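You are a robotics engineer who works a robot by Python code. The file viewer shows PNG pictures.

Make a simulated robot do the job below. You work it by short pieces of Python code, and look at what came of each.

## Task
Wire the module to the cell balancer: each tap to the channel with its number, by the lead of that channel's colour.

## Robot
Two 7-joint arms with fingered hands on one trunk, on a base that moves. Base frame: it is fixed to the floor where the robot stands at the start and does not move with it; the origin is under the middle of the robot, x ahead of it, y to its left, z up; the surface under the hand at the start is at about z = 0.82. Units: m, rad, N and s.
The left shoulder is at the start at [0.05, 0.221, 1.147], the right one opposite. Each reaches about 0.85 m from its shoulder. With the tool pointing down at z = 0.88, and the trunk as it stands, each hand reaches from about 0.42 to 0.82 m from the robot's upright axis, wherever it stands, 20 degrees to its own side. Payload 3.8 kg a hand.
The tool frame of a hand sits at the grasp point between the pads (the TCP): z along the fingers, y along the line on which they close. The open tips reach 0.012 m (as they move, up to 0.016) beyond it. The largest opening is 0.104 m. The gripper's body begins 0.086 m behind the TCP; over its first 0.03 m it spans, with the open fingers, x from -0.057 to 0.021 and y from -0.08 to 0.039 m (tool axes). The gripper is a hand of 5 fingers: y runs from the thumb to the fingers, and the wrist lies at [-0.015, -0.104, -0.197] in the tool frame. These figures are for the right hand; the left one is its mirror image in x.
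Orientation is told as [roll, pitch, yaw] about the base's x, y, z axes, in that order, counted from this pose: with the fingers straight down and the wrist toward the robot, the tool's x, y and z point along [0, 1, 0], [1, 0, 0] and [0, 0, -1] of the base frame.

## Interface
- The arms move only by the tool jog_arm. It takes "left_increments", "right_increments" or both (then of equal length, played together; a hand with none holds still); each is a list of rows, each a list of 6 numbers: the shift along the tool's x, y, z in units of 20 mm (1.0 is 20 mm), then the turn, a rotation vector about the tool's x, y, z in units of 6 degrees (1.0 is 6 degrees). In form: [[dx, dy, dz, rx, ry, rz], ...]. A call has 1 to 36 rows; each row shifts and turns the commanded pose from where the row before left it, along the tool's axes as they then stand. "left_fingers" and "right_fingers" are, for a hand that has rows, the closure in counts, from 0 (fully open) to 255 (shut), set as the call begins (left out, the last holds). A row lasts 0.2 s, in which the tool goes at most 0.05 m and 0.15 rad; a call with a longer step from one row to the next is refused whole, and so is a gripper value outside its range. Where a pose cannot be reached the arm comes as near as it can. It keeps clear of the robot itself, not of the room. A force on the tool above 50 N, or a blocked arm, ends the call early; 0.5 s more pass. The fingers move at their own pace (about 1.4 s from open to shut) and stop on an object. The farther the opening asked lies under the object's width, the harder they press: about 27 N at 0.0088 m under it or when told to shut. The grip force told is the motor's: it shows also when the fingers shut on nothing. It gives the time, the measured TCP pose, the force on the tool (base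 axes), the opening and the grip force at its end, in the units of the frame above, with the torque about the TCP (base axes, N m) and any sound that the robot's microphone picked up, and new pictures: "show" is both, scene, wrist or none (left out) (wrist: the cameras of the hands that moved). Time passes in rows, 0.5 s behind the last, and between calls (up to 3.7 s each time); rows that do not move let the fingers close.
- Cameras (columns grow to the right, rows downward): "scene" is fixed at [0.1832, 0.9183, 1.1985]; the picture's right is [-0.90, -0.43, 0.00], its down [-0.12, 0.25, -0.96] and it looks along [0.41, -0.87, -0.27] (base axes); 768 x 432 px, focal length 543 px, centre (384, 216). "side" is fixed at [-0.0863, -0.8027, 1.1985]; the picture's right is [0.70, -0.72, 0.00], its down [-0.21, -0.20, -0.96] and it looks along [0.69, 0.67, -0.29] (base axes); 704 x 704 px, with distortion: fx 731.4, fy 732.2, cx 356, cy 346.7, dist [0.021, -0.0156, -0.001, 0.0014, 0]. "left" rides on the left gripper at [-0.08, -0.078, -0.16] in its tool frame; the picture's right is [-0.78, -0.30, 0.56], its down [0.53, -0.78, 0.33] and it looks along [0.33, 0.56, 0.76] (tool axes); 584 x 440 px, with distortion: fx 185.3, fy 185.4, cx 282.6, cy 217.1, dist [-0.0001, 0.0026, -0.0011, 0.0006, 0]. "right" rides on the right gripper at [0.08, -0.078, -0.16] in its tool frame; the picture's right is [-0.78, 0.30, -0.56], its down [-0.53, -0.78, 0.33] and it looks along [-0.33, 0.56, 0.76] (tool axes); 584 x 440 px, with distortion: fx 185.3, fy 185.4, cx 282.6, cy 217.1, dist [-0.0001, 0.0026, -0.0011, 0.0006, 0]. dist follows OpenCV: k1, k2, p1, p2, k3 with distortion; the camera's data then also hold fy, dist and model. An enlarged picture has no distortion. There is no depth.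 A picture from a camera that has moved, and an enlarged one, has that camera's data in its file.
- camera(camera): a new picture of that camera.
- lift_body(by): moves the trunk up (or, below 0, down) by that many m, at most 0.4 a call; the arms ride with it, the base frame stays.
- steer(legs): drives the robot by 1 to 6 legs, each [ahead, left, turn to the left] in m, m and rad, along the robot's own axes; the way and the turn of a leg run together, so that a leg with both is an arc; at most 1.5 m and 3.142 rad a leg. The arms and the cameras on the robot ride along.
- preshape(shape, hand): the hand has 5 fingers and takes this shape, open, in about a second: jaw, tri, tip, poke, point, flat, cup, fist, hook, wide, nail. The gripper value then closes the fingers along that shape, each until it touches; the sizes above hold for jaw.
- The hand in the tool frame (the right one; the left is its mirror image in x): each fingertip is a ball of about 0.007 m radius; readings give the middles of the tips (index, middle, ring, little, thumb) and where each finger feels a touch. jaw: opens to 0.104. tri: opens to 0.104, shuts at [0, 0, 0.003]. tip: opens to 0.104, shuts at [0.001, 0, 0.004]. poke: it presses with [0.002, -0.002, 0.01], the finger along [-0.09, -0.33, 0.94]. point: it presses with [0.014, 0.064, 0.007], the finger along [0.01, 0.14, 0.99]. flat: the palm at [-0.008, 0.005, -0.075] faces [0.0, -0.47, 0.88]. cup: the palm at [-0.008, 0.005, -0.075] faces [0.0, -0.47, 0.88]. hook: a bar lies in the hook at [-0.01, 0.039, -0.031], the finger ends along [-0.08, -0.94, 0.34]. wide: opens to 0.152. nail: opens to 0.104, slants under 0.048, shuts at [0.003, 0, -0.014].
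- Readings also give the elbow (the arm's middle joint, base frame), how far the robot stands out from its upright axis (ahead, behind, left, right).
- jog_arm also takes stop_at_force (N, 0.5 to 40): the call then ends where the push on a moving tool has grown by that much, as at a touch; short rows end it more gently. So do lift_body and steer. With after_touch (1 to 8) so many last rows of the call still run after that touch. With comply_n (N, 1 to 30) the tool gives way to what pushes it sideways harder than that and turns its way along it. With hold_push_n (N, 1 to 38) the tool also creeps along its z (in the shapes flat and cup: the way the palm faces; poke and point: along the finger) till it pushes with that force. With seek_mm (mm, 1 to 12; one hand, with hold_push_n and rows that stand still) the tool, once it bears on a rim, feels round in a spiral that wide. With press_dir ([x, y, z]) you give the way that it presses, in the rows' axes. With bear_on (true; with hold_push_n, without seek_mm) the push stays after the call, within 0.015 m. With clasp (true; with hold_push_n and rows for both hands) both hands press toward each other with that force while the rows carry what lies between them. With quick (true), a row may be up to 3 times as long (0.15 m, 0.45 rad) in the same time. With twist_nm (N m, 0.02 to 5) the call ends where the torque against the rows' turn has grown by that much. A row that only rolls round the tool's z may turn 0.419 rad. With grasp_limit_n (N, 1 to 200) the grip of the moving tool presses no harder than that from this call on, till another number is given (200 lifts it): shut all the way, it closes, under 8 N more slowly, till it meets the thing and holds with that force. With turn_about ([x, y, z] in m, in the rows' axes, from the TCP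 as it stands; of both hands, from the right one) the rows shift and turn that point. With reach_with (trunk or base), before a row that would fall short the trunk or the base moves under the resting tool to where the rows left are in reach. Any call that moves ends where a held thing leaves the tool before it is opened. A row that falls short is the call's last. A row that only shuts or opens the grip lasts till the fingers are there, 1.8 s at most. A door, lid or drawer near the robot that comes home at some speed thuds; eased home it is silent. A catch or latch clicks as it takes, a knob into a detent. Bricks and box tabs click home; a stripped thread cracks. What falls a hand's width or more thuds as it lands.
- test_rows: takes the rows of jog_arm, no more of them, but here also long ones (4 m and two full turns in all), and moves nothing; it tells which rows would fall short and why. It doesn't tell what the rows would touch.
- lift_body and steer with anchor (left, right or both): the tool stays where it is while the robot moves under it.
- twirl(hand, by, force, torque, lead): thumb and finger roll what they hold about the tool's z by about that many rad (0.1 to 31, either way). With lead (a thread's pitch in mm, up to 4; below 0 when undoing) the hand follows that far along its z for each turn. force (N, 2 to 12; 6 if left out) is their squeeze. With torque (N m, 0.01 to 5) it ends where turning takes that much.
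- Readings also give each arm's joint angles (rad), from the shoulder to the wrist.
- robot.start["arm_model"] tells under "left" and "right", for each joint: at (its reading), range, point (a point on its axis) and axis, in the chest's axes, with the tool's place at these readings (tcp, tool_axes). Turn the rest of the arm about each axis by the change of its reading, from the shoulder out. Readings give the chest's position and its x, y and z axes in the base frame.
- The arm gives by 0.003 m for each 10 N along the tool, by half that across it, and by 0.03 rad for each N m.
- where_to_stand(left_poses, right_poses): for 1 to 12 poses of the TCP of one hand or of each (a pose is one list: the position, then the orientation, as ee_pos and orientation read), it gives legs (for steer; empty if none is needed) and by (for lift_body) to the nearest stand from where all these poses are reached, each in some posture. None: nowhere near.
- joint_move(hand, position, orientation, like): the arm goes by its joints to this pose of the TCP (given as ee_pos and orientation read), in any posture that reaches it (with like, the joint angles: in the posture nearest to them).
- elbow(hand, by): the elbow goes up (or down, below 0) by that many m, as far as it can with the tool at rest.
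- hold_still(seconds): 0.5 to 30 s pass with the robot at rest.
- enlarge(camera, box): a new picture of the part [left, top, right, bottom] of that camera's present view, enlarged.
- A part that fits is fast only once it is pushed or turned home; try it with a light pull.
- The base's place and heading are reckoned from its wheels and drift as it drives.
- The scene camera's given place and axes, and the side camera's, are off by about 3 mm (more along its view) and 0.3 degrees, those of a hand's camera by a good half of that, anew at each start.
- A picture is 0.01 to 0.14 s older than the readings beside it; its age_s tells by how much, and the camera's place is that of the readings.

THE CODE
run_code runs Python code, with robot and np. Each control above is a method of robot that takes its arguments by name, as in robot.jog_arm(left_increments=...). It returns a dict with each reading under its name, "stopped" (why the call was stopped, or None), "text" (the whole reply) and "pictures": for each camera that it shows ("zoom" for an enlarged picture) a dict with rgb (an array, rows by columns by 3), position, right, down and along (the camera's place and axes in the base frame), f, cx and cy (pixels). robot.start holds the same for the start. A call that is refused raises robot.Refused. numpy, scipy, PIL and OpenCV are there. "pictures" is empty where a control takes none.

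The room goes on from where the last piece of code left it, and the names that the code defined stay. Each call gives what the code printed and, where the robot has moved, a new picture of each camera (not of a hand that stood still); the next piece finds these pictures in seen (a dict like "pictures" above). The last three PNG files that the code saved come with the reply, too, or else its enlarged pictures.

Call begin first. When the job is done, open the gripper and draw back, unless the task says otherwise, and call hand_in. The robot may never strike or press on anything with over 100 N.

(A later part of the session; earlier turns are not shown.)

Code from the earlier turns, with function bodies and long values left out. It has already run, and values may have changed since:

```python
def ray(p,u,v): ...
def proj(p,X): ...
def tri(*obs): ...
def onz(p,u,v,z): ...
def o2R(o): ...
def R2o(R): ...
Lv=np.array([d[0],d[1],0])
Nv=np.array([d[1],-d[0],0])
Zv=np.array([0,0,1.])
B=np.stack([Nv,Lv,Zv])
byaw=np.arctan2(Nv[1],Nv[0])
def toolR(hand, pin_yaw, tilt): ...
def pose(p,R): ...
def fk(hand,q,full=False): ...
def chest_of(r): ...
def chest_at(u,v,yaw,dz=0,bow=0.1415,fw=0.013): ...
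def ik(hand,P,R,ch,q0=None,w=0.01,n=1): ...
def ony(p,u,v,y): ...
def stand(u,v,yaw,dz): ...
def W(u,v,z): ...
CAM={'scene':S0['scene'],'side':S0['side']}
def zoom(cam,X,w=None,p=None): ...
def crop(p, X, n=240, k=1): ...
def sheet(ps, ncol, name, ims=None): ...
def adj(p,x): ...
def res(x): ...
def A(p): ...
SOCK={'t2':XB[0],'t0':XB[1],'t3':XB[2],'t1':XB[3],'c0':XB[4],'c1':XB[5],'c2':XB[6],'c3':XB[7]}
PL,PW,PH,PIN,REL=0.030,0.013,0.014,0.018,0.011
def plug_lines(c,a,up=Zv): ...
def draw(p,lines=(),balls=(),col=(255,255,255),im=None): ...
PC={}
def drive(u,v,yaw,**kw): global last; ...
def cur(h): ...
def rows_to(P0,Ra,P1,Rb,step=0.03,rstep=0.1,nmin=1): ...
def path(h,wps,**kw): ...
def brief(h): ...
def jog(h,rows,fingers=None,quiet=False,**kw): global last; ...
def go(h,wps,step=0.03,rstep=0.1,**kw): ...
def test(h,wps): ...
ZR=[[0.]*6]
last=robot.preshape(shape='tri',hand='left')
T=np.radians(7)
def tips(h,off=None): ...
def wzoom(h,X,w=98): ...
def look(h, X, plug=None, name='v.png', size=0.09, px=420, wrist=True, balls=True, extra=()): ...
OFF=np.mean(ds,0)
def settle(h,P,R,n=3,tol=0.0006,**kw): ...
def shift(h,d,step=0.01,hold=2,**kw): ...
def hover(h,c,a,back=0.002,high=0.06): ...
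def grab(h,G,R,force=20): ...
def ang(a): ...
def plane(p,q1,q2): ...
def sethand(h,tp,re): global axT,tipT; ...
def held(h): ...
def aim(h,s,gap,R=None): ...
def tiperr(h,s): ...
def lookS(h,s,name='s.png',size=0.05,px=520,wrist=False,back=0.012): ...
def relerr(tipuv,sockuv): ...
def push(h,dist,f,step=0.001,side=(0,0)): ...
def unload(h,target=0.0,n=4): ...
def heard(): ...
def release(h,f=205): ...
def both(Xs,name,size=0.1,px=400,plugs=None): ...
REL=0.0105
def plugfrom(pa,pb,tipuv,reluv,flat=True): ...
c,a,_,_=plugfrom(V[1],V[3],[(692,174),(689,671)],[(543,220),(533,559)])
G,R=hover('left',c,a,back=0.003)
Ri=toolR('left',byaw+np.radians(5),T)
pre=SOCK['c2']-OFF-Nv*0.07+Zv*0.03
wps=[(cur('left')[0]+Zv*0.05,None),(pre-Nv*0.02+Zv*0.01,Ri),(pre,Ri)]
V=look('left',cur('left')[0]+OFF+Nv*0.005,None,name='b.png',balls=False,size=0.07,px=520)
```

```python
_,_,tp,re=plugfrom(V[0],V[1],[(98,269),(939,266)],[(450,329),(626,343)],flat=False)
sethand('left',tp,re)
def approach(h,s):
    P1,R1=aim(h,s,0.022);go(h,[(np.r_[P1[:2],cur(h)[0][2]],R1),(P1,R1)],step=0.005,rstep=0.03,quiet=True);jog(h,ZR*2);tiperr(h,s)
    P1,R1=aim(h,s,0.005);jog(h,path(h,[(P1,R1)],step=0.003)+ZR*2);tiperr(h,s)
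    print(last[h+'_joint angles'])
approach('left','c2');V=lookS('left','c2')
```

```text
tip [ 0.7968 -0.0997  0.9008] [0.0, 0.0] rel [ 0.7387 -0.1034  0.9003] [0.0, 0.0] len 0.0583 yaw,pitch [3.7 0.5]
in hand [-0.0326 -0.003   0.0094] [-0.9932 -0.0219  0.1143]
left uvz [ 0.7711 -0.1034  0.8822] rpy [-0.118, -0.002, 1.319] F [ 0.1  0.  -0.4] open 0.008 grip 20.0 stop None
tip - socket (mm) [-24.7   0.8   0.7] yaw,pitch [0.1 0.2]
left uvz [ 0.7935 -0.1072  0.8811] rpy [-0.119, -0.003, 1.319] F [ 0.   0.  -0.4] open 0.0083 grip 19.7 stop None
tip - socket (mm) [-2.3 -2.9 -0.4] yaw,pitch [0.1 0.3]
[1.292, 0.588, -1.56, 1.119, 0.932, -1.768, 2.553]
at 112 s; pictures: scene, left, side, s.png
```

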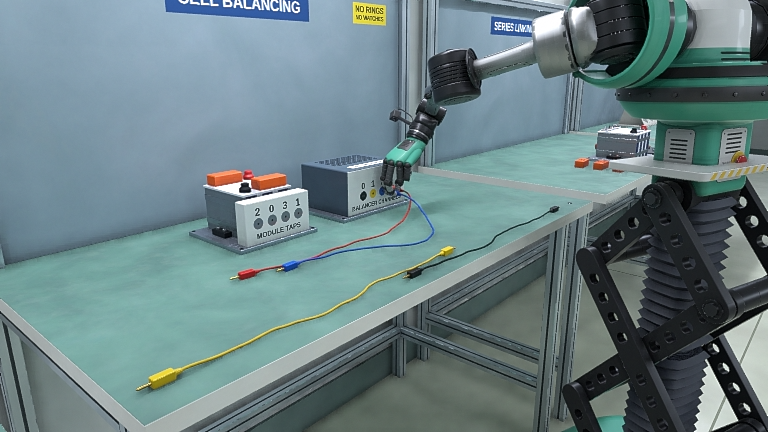

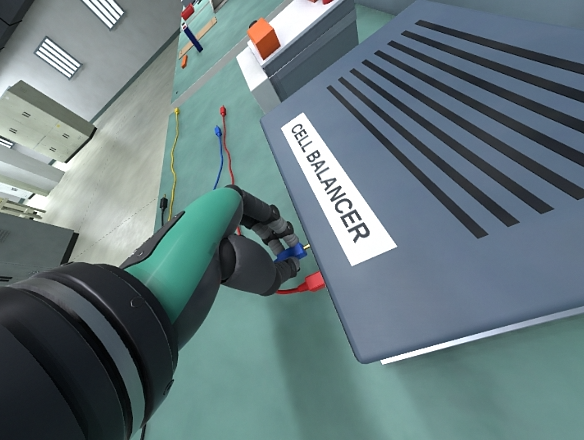

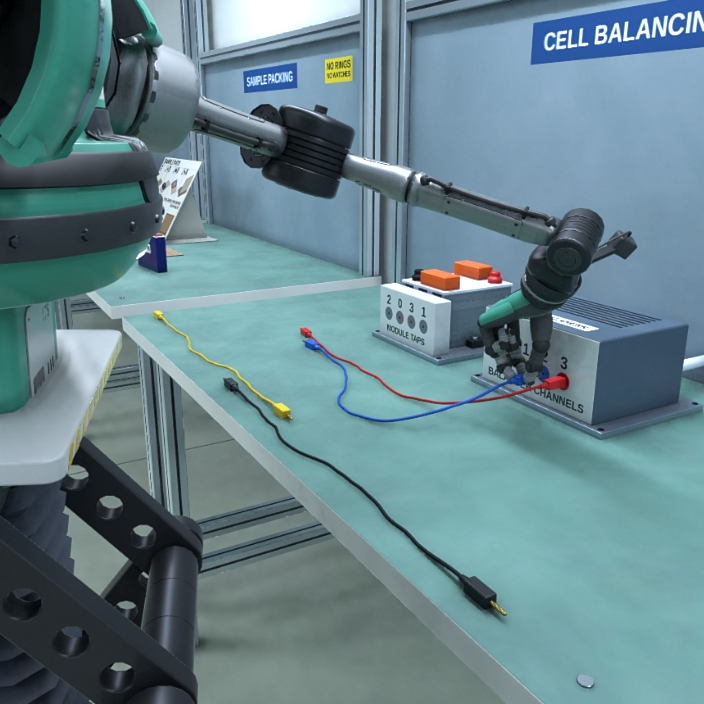

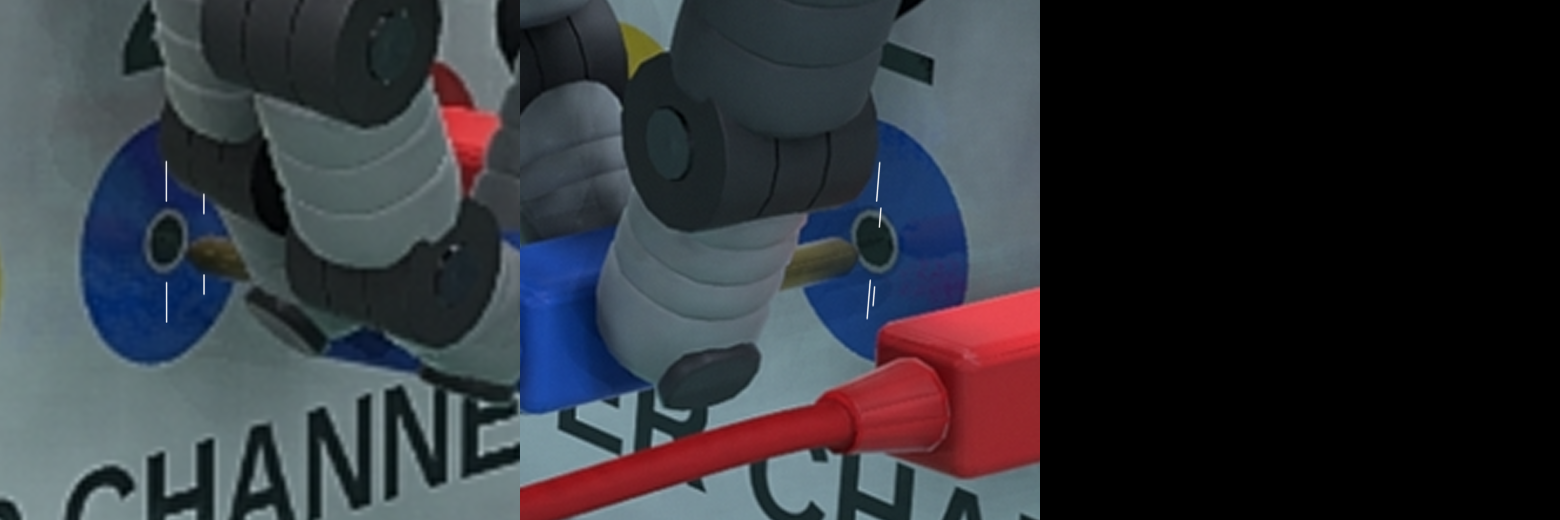

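```python
e=relerr([(188,252),(857,254)],[(166,241),(874,241)])
Pst,_=cur('left')
shift('left',-Lv*e[1]-Zv*e[2],hold=2)
V=lookS('left','c2',name='a.png')
push('left',-e[0]+0.005,4)
V=lookS('left','c2')
```

```text
seen tip - socket (mm) [-2.5 -0.4 -0.8] [0.0, 0.0] [0.0, 0.0]
left uvz [ 0.7926 -0.1058  0.8824] rpy [-0.12, -0.002, 1.317] F [-0.   0.2 -0.5] open 0.0083 grip 19.7 stop None
left uvz [ 0.8008 -0.1052  0.8814] rpy [-0.12, -0.003, 1.318] F [-0.4 -0.3 -1.1] open 0.0087 grip 20.3 stop None
moved (mm) [7.2 1.9 0.3] []
at 114 s; pictures: scene, left, side, a.png, s.png
```

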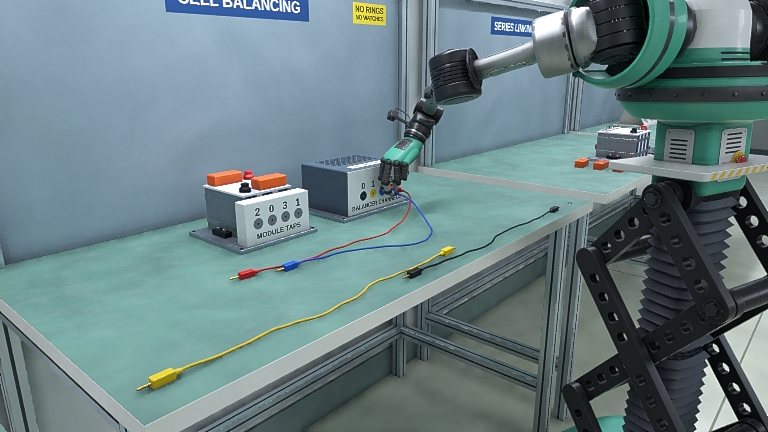

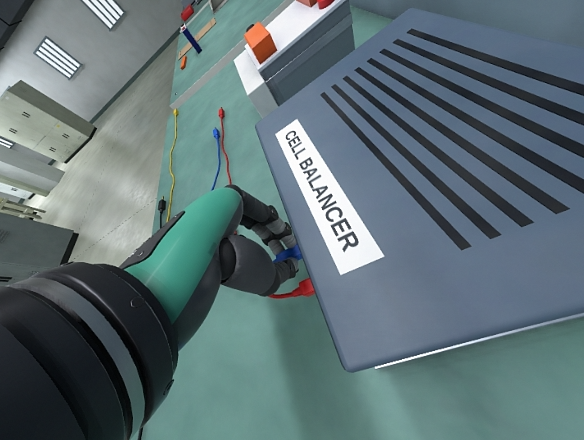

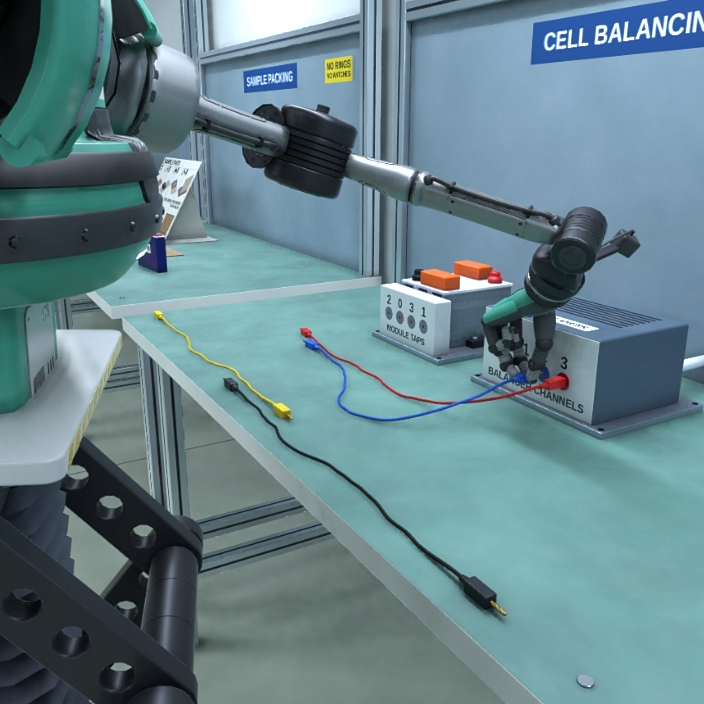

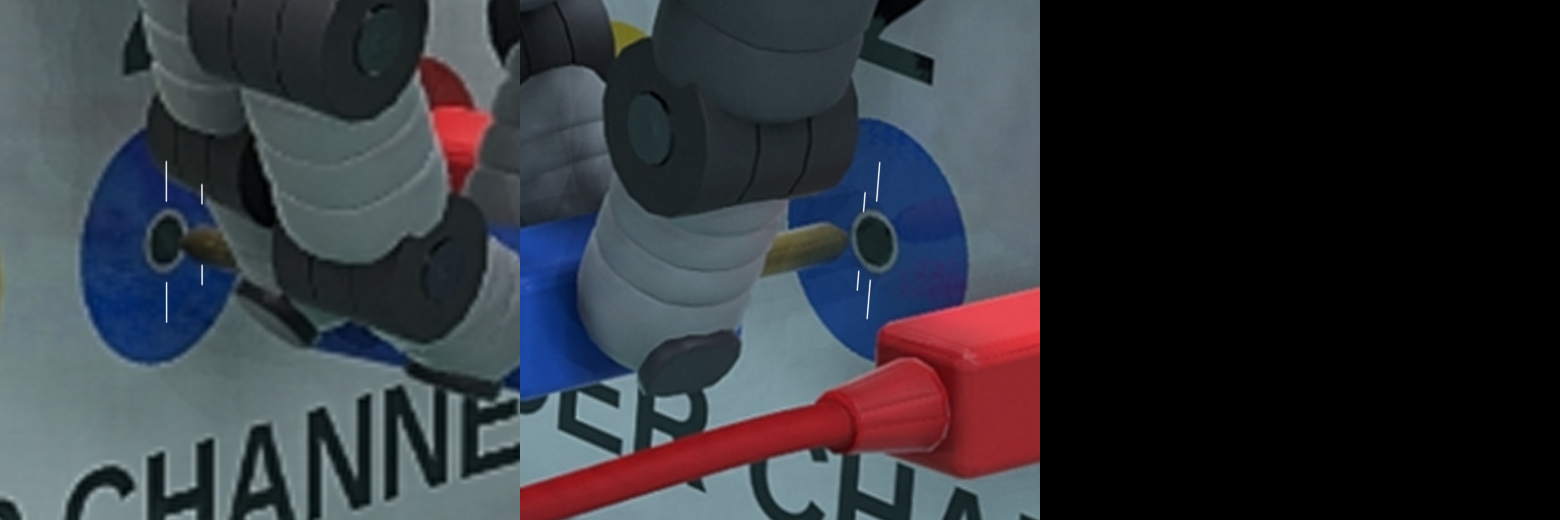

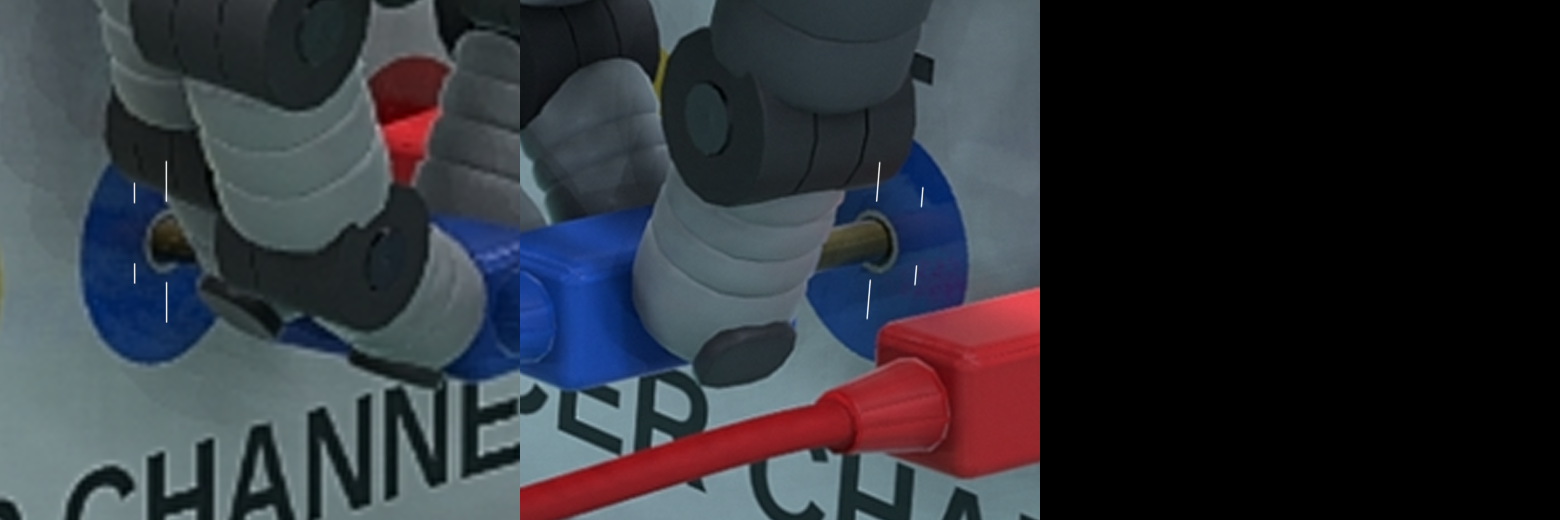

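```python
push('left',0.018,12);print(last.get('left_touch'))
jog('left',ZR*3);print(heard())
V=lookS('left','c2',size=0.07,back=0.02)
```

```text
left uvz [ 0.8112 -0.1038  0.8817] rpy [-0.111, -0.006, 1.318] F [-10.1   0.5  -1.7] open 0.0088 grip 19.9 stop None
moved (mm) [17.7  3.3  0.6] []
[[-0.007, 0.0049, 0.0031], [0.0092, 0.0062, 0.0029], None, None, [0.0026, -0.007, 0.0013]]
left uvz [ 0.8112 -0.1039  0.8818] rpy [-0.111, -0.006, 1.318] F [-9.8 -0.1 -1. ] open 0.0087 grip 19.9 stop None
[]
at 119 s; pictures: scene, left, side, s.png
```

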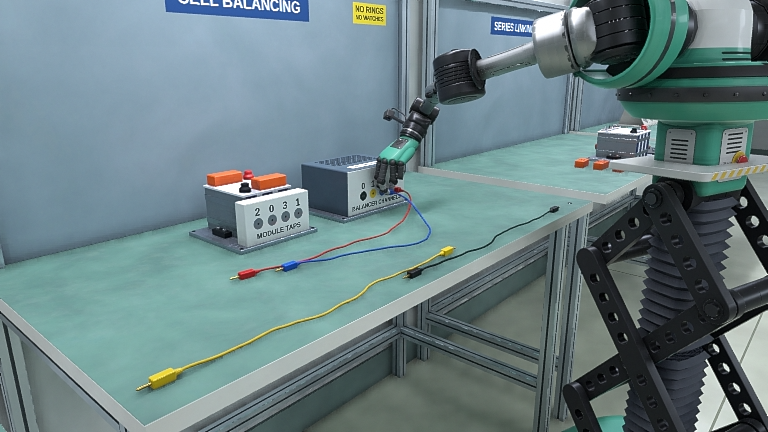

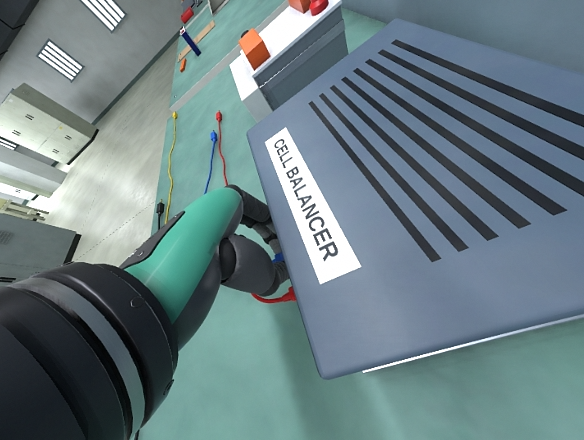

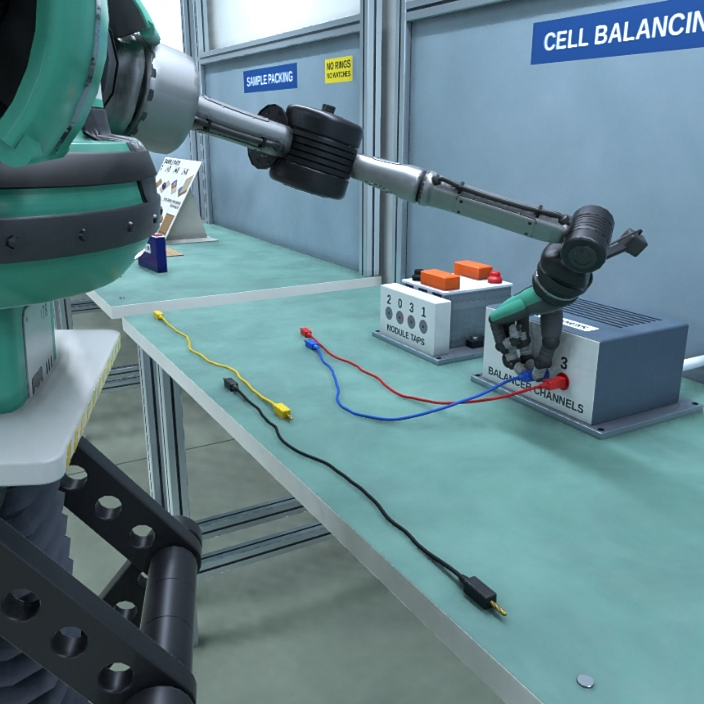

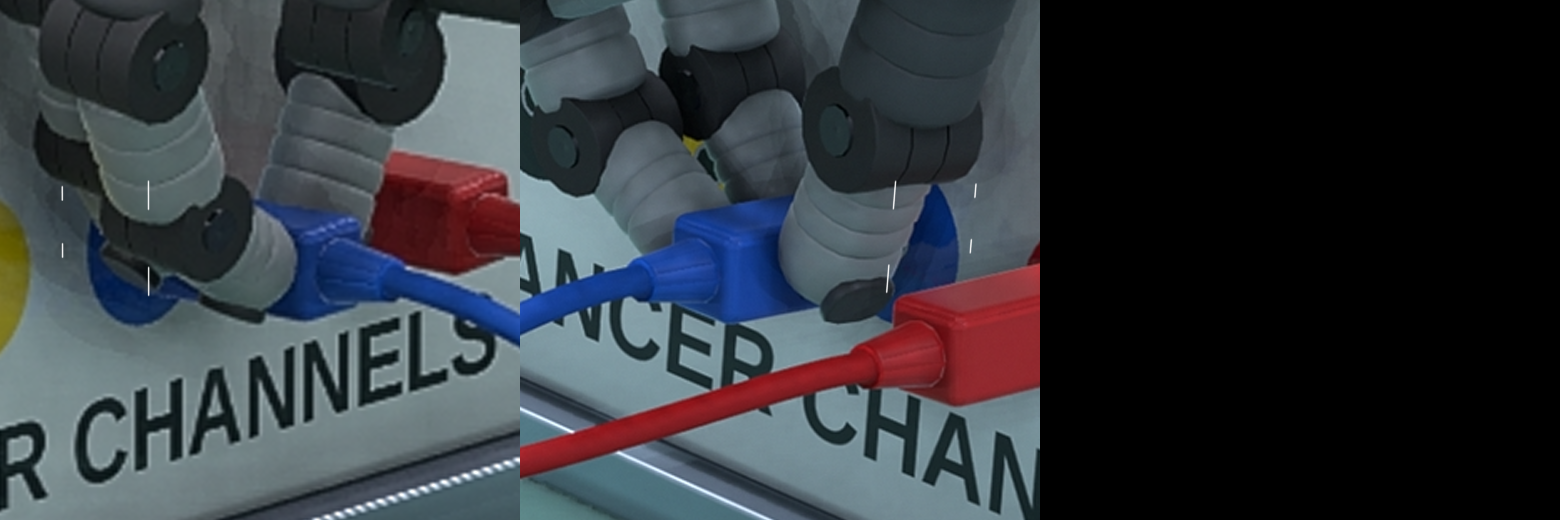

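```python
def seat(s,uv):
    re,e2=tri((V[0],*uv[0]),(V[1],*uv[1]));print('cord end - socket (mm)',(B@(re-SOCK[s])*1000).round(1),e2)
seat('c2',[(397,280),(642,283)])
push('left',0.006,7);print(last.get('left_touch'))
jog('left',ZR*3);print(heard())
V=lookS('left','c2',size=0.07,back=0.02)
```

```text
cord end - socket (mm) [-44.2   0.3   1. ] [0.0001, 0.0001]
left uvz [ 0.8157 -0.1058  0.8818] rpy [-0.109, -0.007, 1.319] F [-7.6 -0.9 -0.9] open 0.0084 grip 20.3 stop stopped in row 6 (left hand): the force on the tool changed by as much as was asked; the commanded pose now lies on the row's line, as far along as the tool got
moved (mm) [22.2  1.4  0.7] ['heard: snap']
[[-0.0069, 0.0053, 0.0033], [0.0094, 0.0063, 0.0035], None, None, [0.0008, -0.0068, 0.0038]]
left uvz [ 0.8156 -0.1056  0.8817] rpy [-0.109, -0.007, 1.317] F [-6.7 -0.3 -1.4] open 0.0095 grip 19.6 stop None
[]
at 122 s; pictures: scene, left, side, s.png
```

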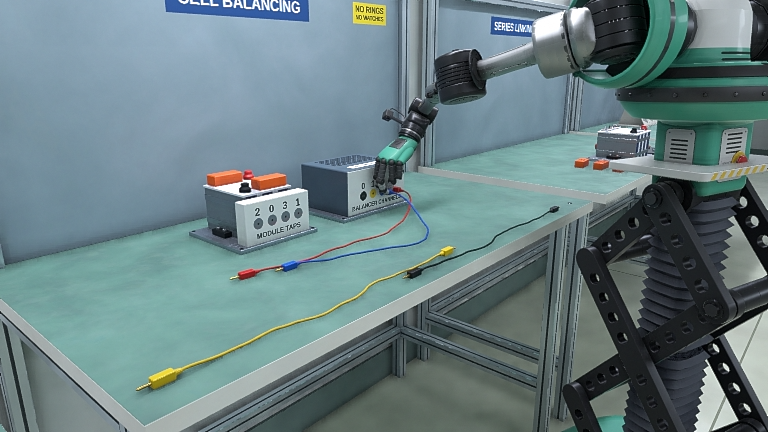

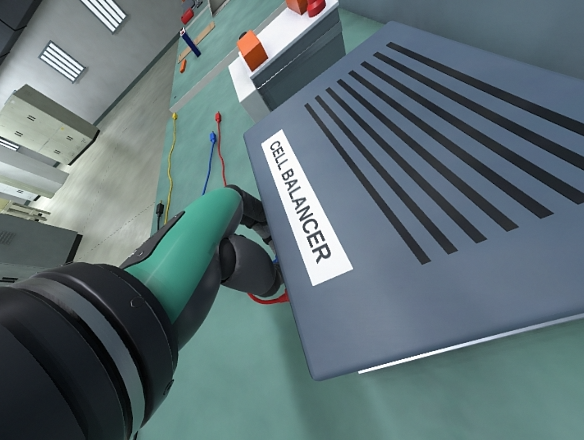

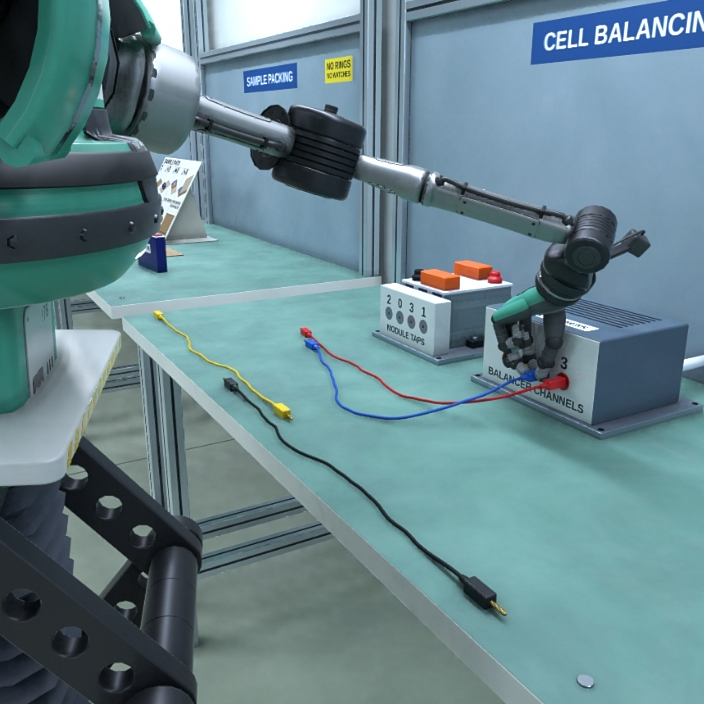

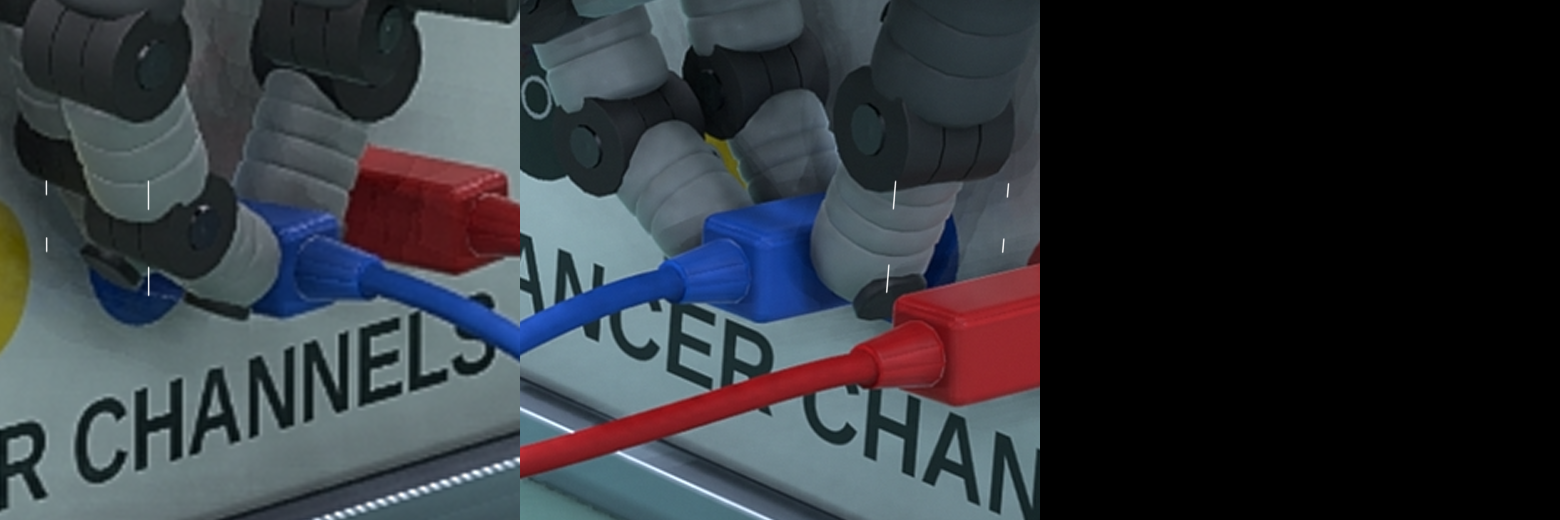

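```python
seat('c2',[(372,278),(672,282)])
def pulltest(h):
    jog(h,ZR*2,quiet=True);F=np.array(last[h+'_mean force'])@Nv
    shift(h,-Nv*min(0.007,0.00055*(2.5-F)),step=0.0005,hold=0,stop_at_force=float(max(1.5,2.5-F)),quiet=True)
    jog(h,ZR*3);print('pull',heard())
    F=np.array(last[h+'_mean force'])@Nv
    shift(h,Nv*0.005,step=0.0005,hold=0,stop_at_force=float(max(1.5,F+2.5)),quiet=True);print(heard())
    jog(h,ZR*2)
pulltest('left');release('left',f=210)
V=both([SOCK['c2']-Nv*0.02,PC['yelR'][0]],'v.png',size=0.09,plugs=[(SOCK['c2']-Nv*0.015,Nv),PC['yelR']])
```

```text
cord end - socket (mm) [-39.4  -0.3   0.4] [0.0001, 0.0001]
left uvz [ 0.816  -0.1046  0.8819] rpy [-0.112, -0.007, 1.317] F [ 2.5 -1.  -2. ] open 0.009 grip 19.5 stop None
pull []
[]
left uvz [ 0.816  -0.1056  0.8827] rpy [-0.109, -0.005, 1.317] F [-2.6 -0.8 -0.3] open 0.009 grip 19.7 stop None
left uvz [ 0.8164 -0.1051  0.8822] rpy [-0.112, -0.005, 1.32] F [ 0.1 -0.7 -0.3] open 0.0203 grip 0.1 stop None
[]
left uvz [ 0.7988 -0.1043  0.9276] rpy [-0.112, -0.005, 1.32] F [-0.8 -0.6  0. ] open 0.0207 grip 0.1 stop None
[]
left uvz [ 0.7598 -0.1043  0.9676] rpy [-0.114, -0.005, 1.32] F [0.5 0.  0.7] open 0.0207 grip 0.0 stop None
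at 134 s; pictures: scene, left, side, v.png
```

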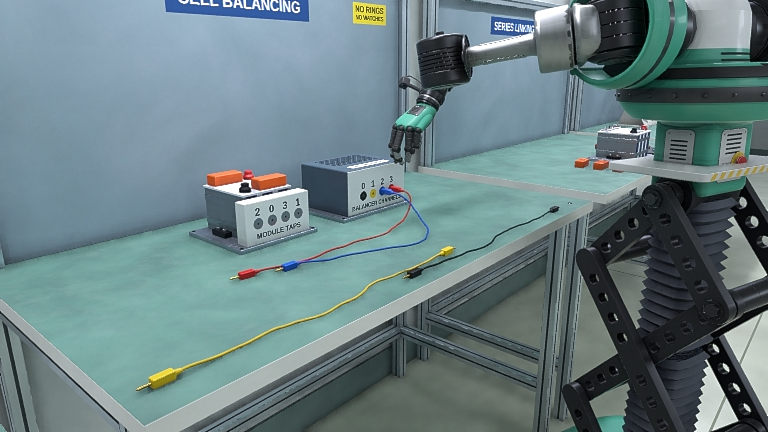

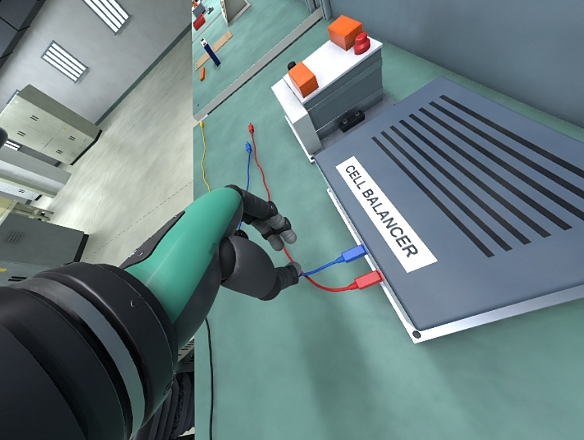

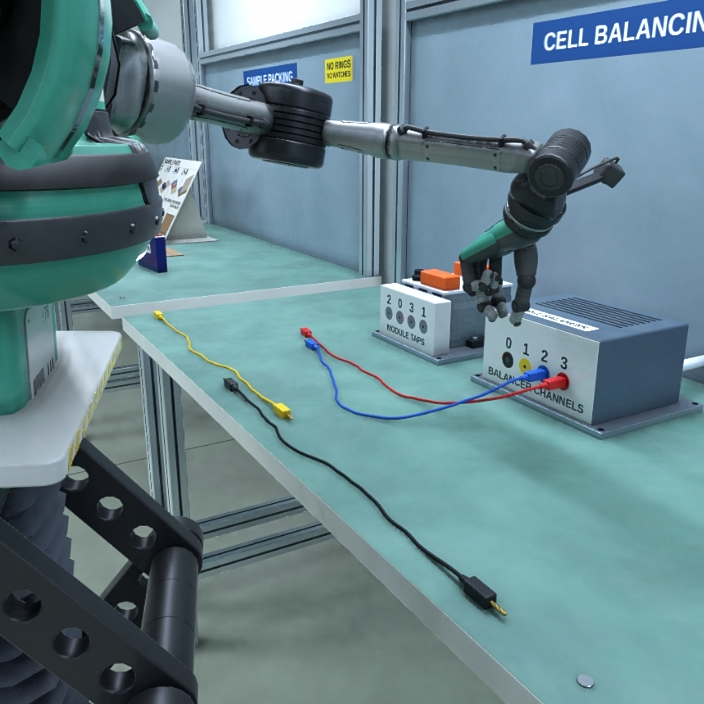

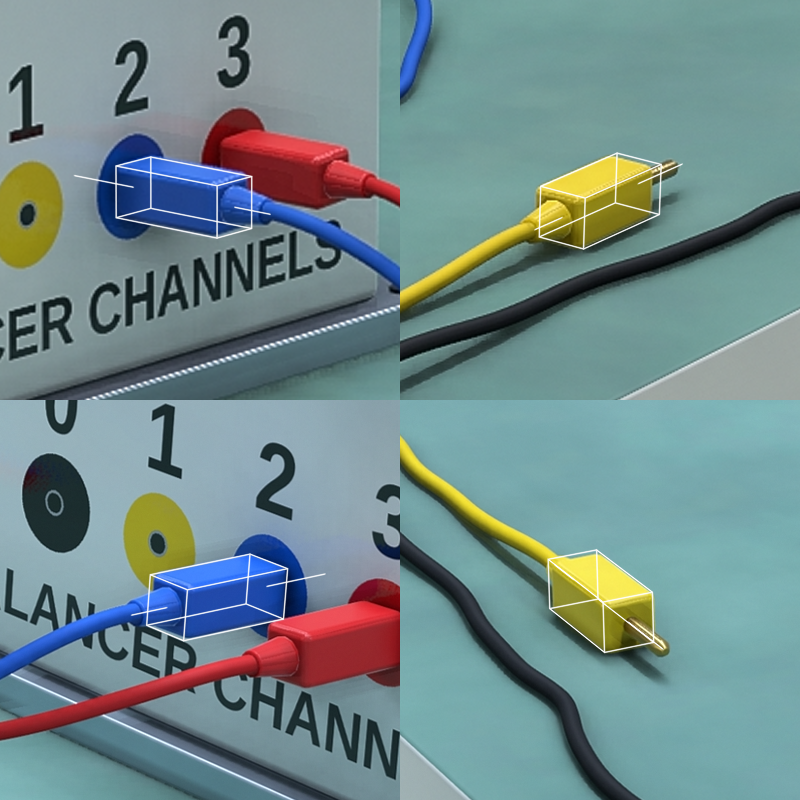

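```python
c,a,_,_=plugfrom(V[1],V[3],[(678,166),(668,651)],[(531,227),(556,562)])
for q in [(470,610),(490,640),(515,664),(545,687),(568,712)]:print(B@(onz(V[3],*q,0.8241)-c))
for q in [(540,305),(600,278),(660,262),(720,240)]:print(B@(onz(V[1],*q,0.8241)-c))
R=toolR('left',np.arctan2(a[1],a[0]),T)
test('left',[(c-OFF+Zv*0.1,R),(c-OFF+Zv*0.006,R)])
print(ik('left',c-OFF,R,chest_of(last),q0=last['left_joint angles']))
```

```text
tip [0.5139 0.0282 0.8276] [0.0001, 0.0001] rel [0.5134 0.0872 0.8288] [0.0001, 0.0001] len 0.0589 yaw,pitch [-89.5  -1.2]
[-0.0246  0.0188 -0.0041]
[-0.0277 -0.     -0.0041]
[-0.0284 -0.0156 -0.0041]
[-0.0279 -0.0308 -0.0041]
[-0.0292 -0.0458 -0.0041]
[-0.0227  0.0539 -0.0041]
[-0.023   0.0318 -0.0041]
[-0.0273  0.0149 -0.0041]
[-0.0294 -0.0056 -0.0041]
left hand would fall short: row 8, 9, 10, 11 (row 8: joint 4 at its end (1 is at the shoulder); short by 0.011 m and 0.052 rad; another posture of the arm reaches the last pose; with reach_with the robot looks for a place from which the rows are in reach)
left fingertips at the last pose, as now bent (base frame): [[0.522, -0.098, 0.831], [0.527, -0.081, 0.828], [0.511, -0.052, 0.885], [0.512, -0.04, 0.89], [0.492, -0.08, 0.83]]
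(array([ 0.512 ,  1.8688, -1.6311,  2.3366, -0.4168, -0.6288,  2.2832]), 0.0, 0.18, array([0.3335, 0.2503, 1.302 ]))
at 134 s; pictures: scene, side
```

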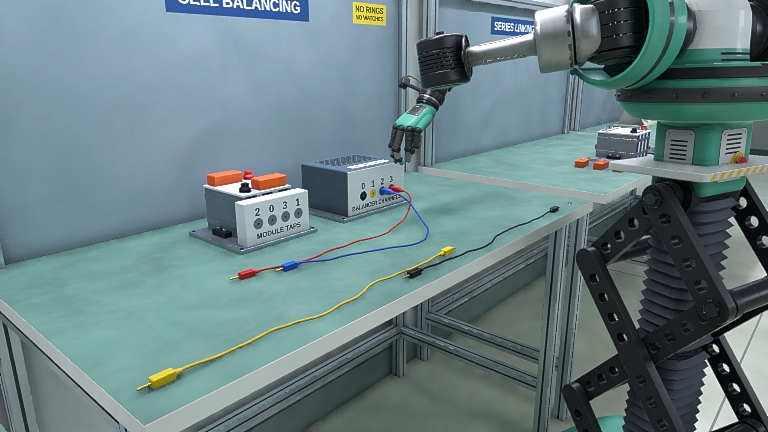

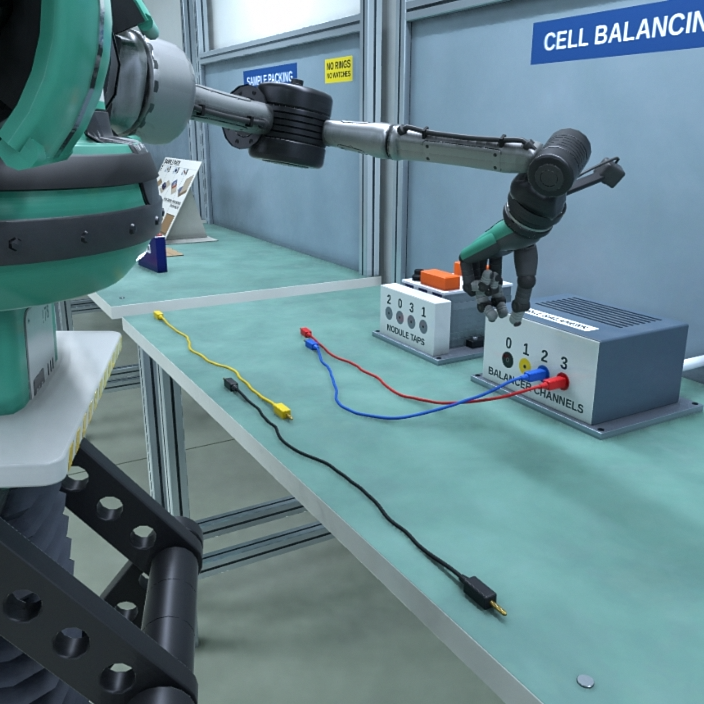

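```python
G=c-a*0.003-OFF+Nv*0.001
wps=[(W(0.66,0.02,0.94),R),(G+Nv*0.04+Zv*0.05,R),(G+Zv*0.035,R),(G+Zv*0.006,R)]
test('left',wps)
```

```text
every row is in reach
left fingertips at the last pose, as now bent (base frame): [[0.524, -0.095, 0.831], [0.529, -0.078, 0.828], [0.513, -0.049, 0.885], [0.514, -0.038, 0.89], [0.494, -0.078, 0.83]]
at 134 s; pictures: scene, side
```

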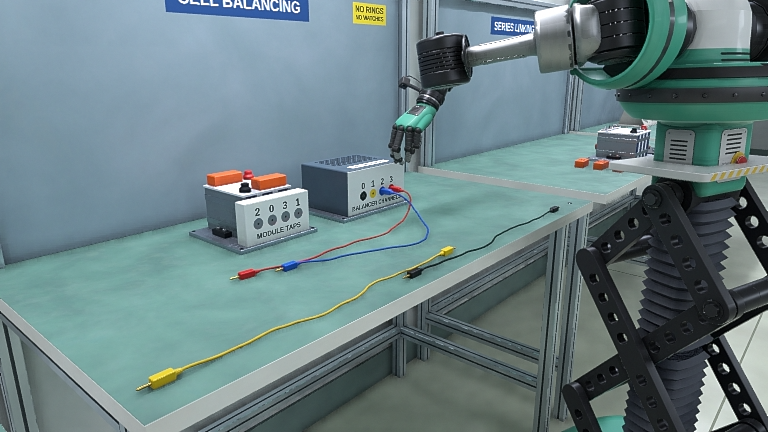

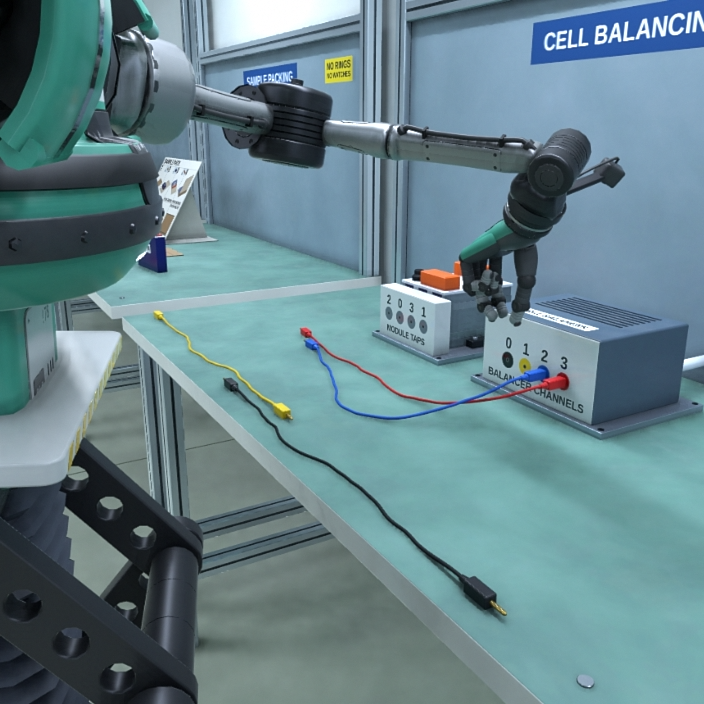

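```python
go('left',wps[:3],step=0.02,rstep=0.08,fingers=210);jog('left',ZR*2)
jog('left',path('left',[(G+Zv*0.016,R)],step=0.005)+ZR*2)
print('err',B@(cur('left')[0]-G),last['left_joint angles'],last['left_elbow'])
V=look('left',c+Zv*0.012,(c,a),name='a.png')
```

```text
left uvz [0.5145 0.06   0.8642] rpy [-0.124, -0.002, -0.269] F [-0.1 -0.8 -1.1] open 0.0207 grip 0.0 stop None
left uvz [0.5149 0.0601 0.8642] rpy [-0.124, 0.0, -0.269] F [-0.1  0.3  0.3] open 0.0207 grip 0.1 stop None
left uvz [0.512  0.0593 0.8417] rpy [-0.124, 0.0, -0.269] F [-0.1 -0.1 -0.4] open 0.0207 grip 0.1 stop None
err [-0.0013  0.0001  0.0139] [1.381, 2.079, -2.306, 2.367, -0.037, -0.522, 1.628] [0.2958, 0.188, 1.2608]
at 143 s; pictures: scene, left, side, a.png
```

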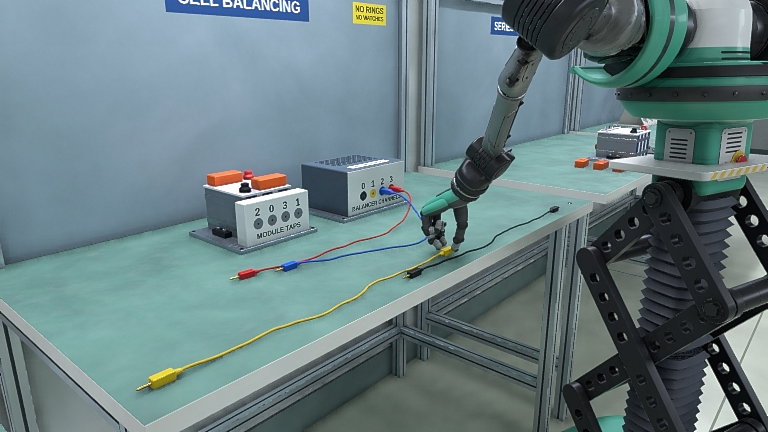

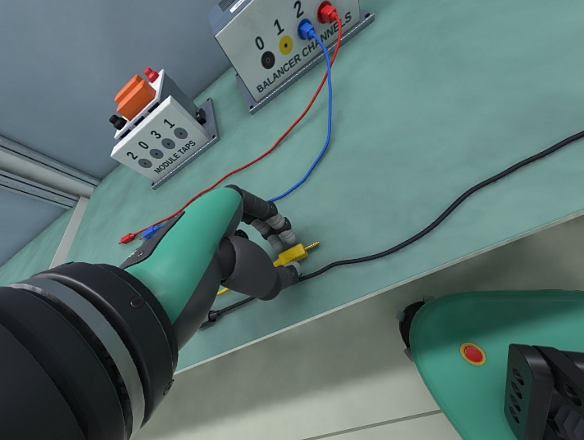

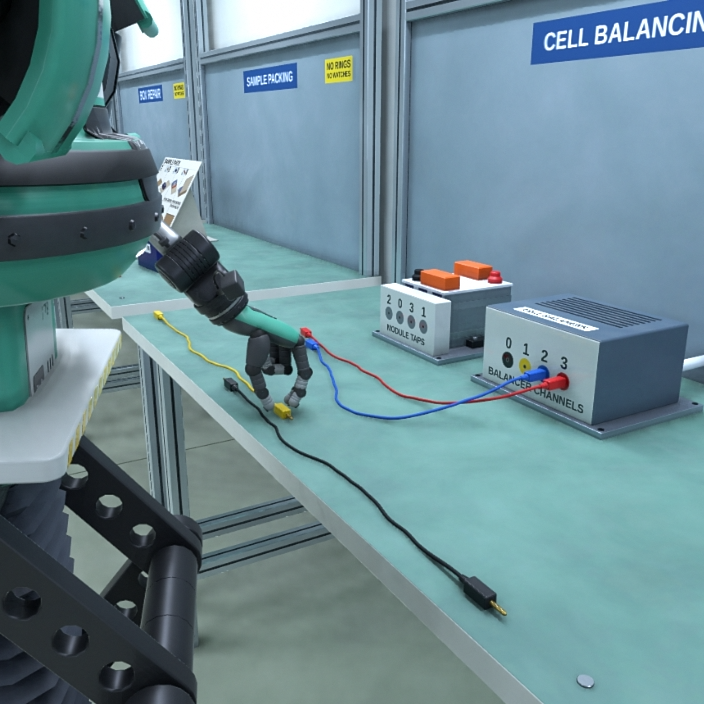

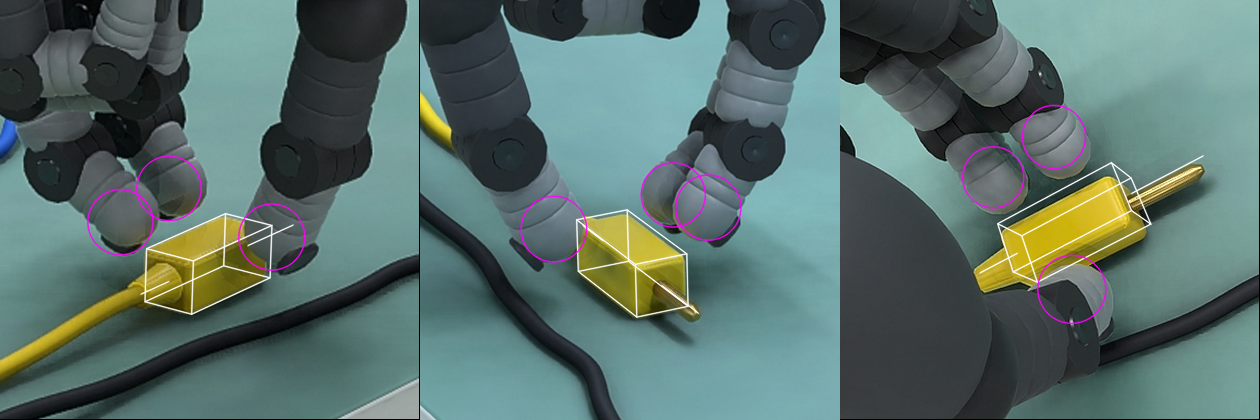

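```python
grab('left',cur('left')[0],R)
Ri=toolR('left',byaw+np.radians(2),T)
pre=SOCK['c1']-OFF-Nv*0.07+Zv*0.03
P=cur('left')[0]
wps=[(P+Nv*0.06+Zv*0.03-Lv*0.02,None),(W(0.66,-0.02,0.915),toolR('left',byaw-np.radians(60),T)),(pre-Nv*0.02+Zv*0.005,Ri),(pre,Ri)]
test('left',wps)
```

```text
left uvz [0.5115 0.0592 0.8339] rpy [-0.122, -0.002, -0.269] F [-1.1  0.7  2.8] open 0.0183 grip 0.0 stop stopped in row 10 (left hand): the force on the tool changed by as much as was asked; the commanded pose now lies on the row's line, as far along as the tool got
[None, [0.0136, 0.0138, 0.0123], None, None, None] err [-0.0005 -0.0001 -0.0078]
left uvz [0.5114 0.0579 0.8325] rpy [-0.124, 0.0, -0.269] F [0.3 0.2 1.5] open 0.008 grip 20.0 stop None
left uvz [0.5113 0.06   0.8636] rpy [-0.124, 0.0, -0.269] F [-0.4 -0.1 -0.4] open 0.008 grip 19.7 stop None
[[-0.0102, 0.0088, 0.0042], [0.0078, 0.0095, 0.0046], [0.0247, -0.0044, -0.0652], [0.0368, -0.0056, -0.0694], [0.0, -0.0124, 0.002]] [[-0.0092, 0.0049, 0.0033], [0.0089, 0.0056, 0.0046], None, None, [-0.0003, -0.008, 0.0031]]
every row is in reach
left fingertips at the last pose, as now bent (base frame): [[0.724, -0.27, 0.903], [0.707, -0.264, 0.9], [0.679, -0.273, 0.967], [0.667, -0.271, 0.97], [0.709, -0.289, 0.903]]
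at 150 s; pictures: scene, left, side
```

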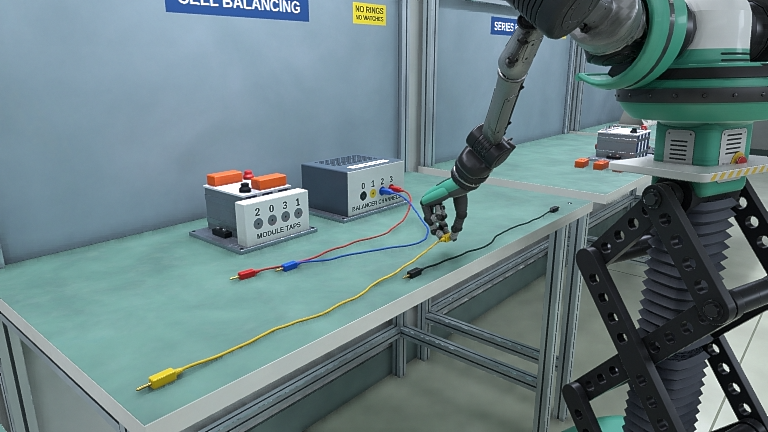

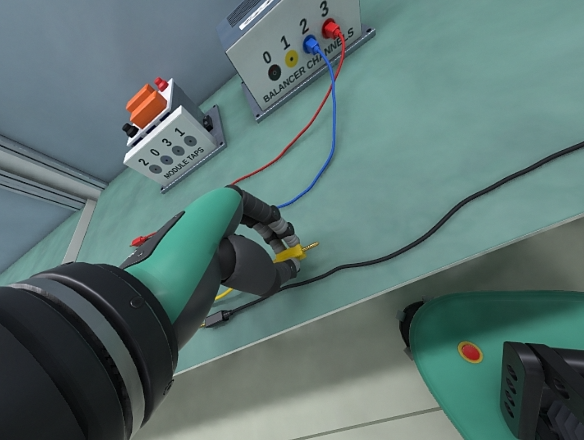

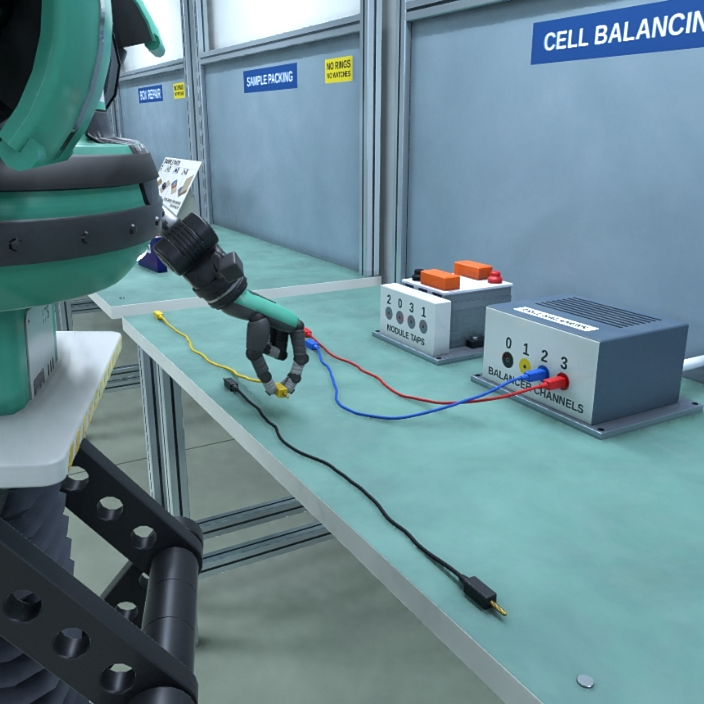

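```python
go('left',wps,step=0.01,rstep=0.07);jog('left',ZR*2)
print(last['left_joint angles'],last.get('left_touch'))
V=look('left',cur('left')[0]+OFF+Nv*0.005,None,name='b.png',balls=False,size=0.07,px=520)
```

```text
left uvz [ 0.761  -0.0726  0.9044] rpy [-0.117, 0.003, 1.327] F [-0.6  0.6  1.3] open 0.008 grip 20.0 stop None
left uvz [ 0.7607 -0.0727  0.9047] rpy [-0.119, 0.003, 1.327] F [-0.  -0.2  0.2] open 0.008 grip 20.4 stop None
[1.312, 0.796, -1.559, 1.424, 0.969, -1.84, 2.63] [[-0.0085, 0.0051, 0.0032], [0.009, 0.0061, 0.0026], None, None, [-0.0002, -0.0084, 0.0021]]
at 159 s; pictures: scene, left, side, b.png
```

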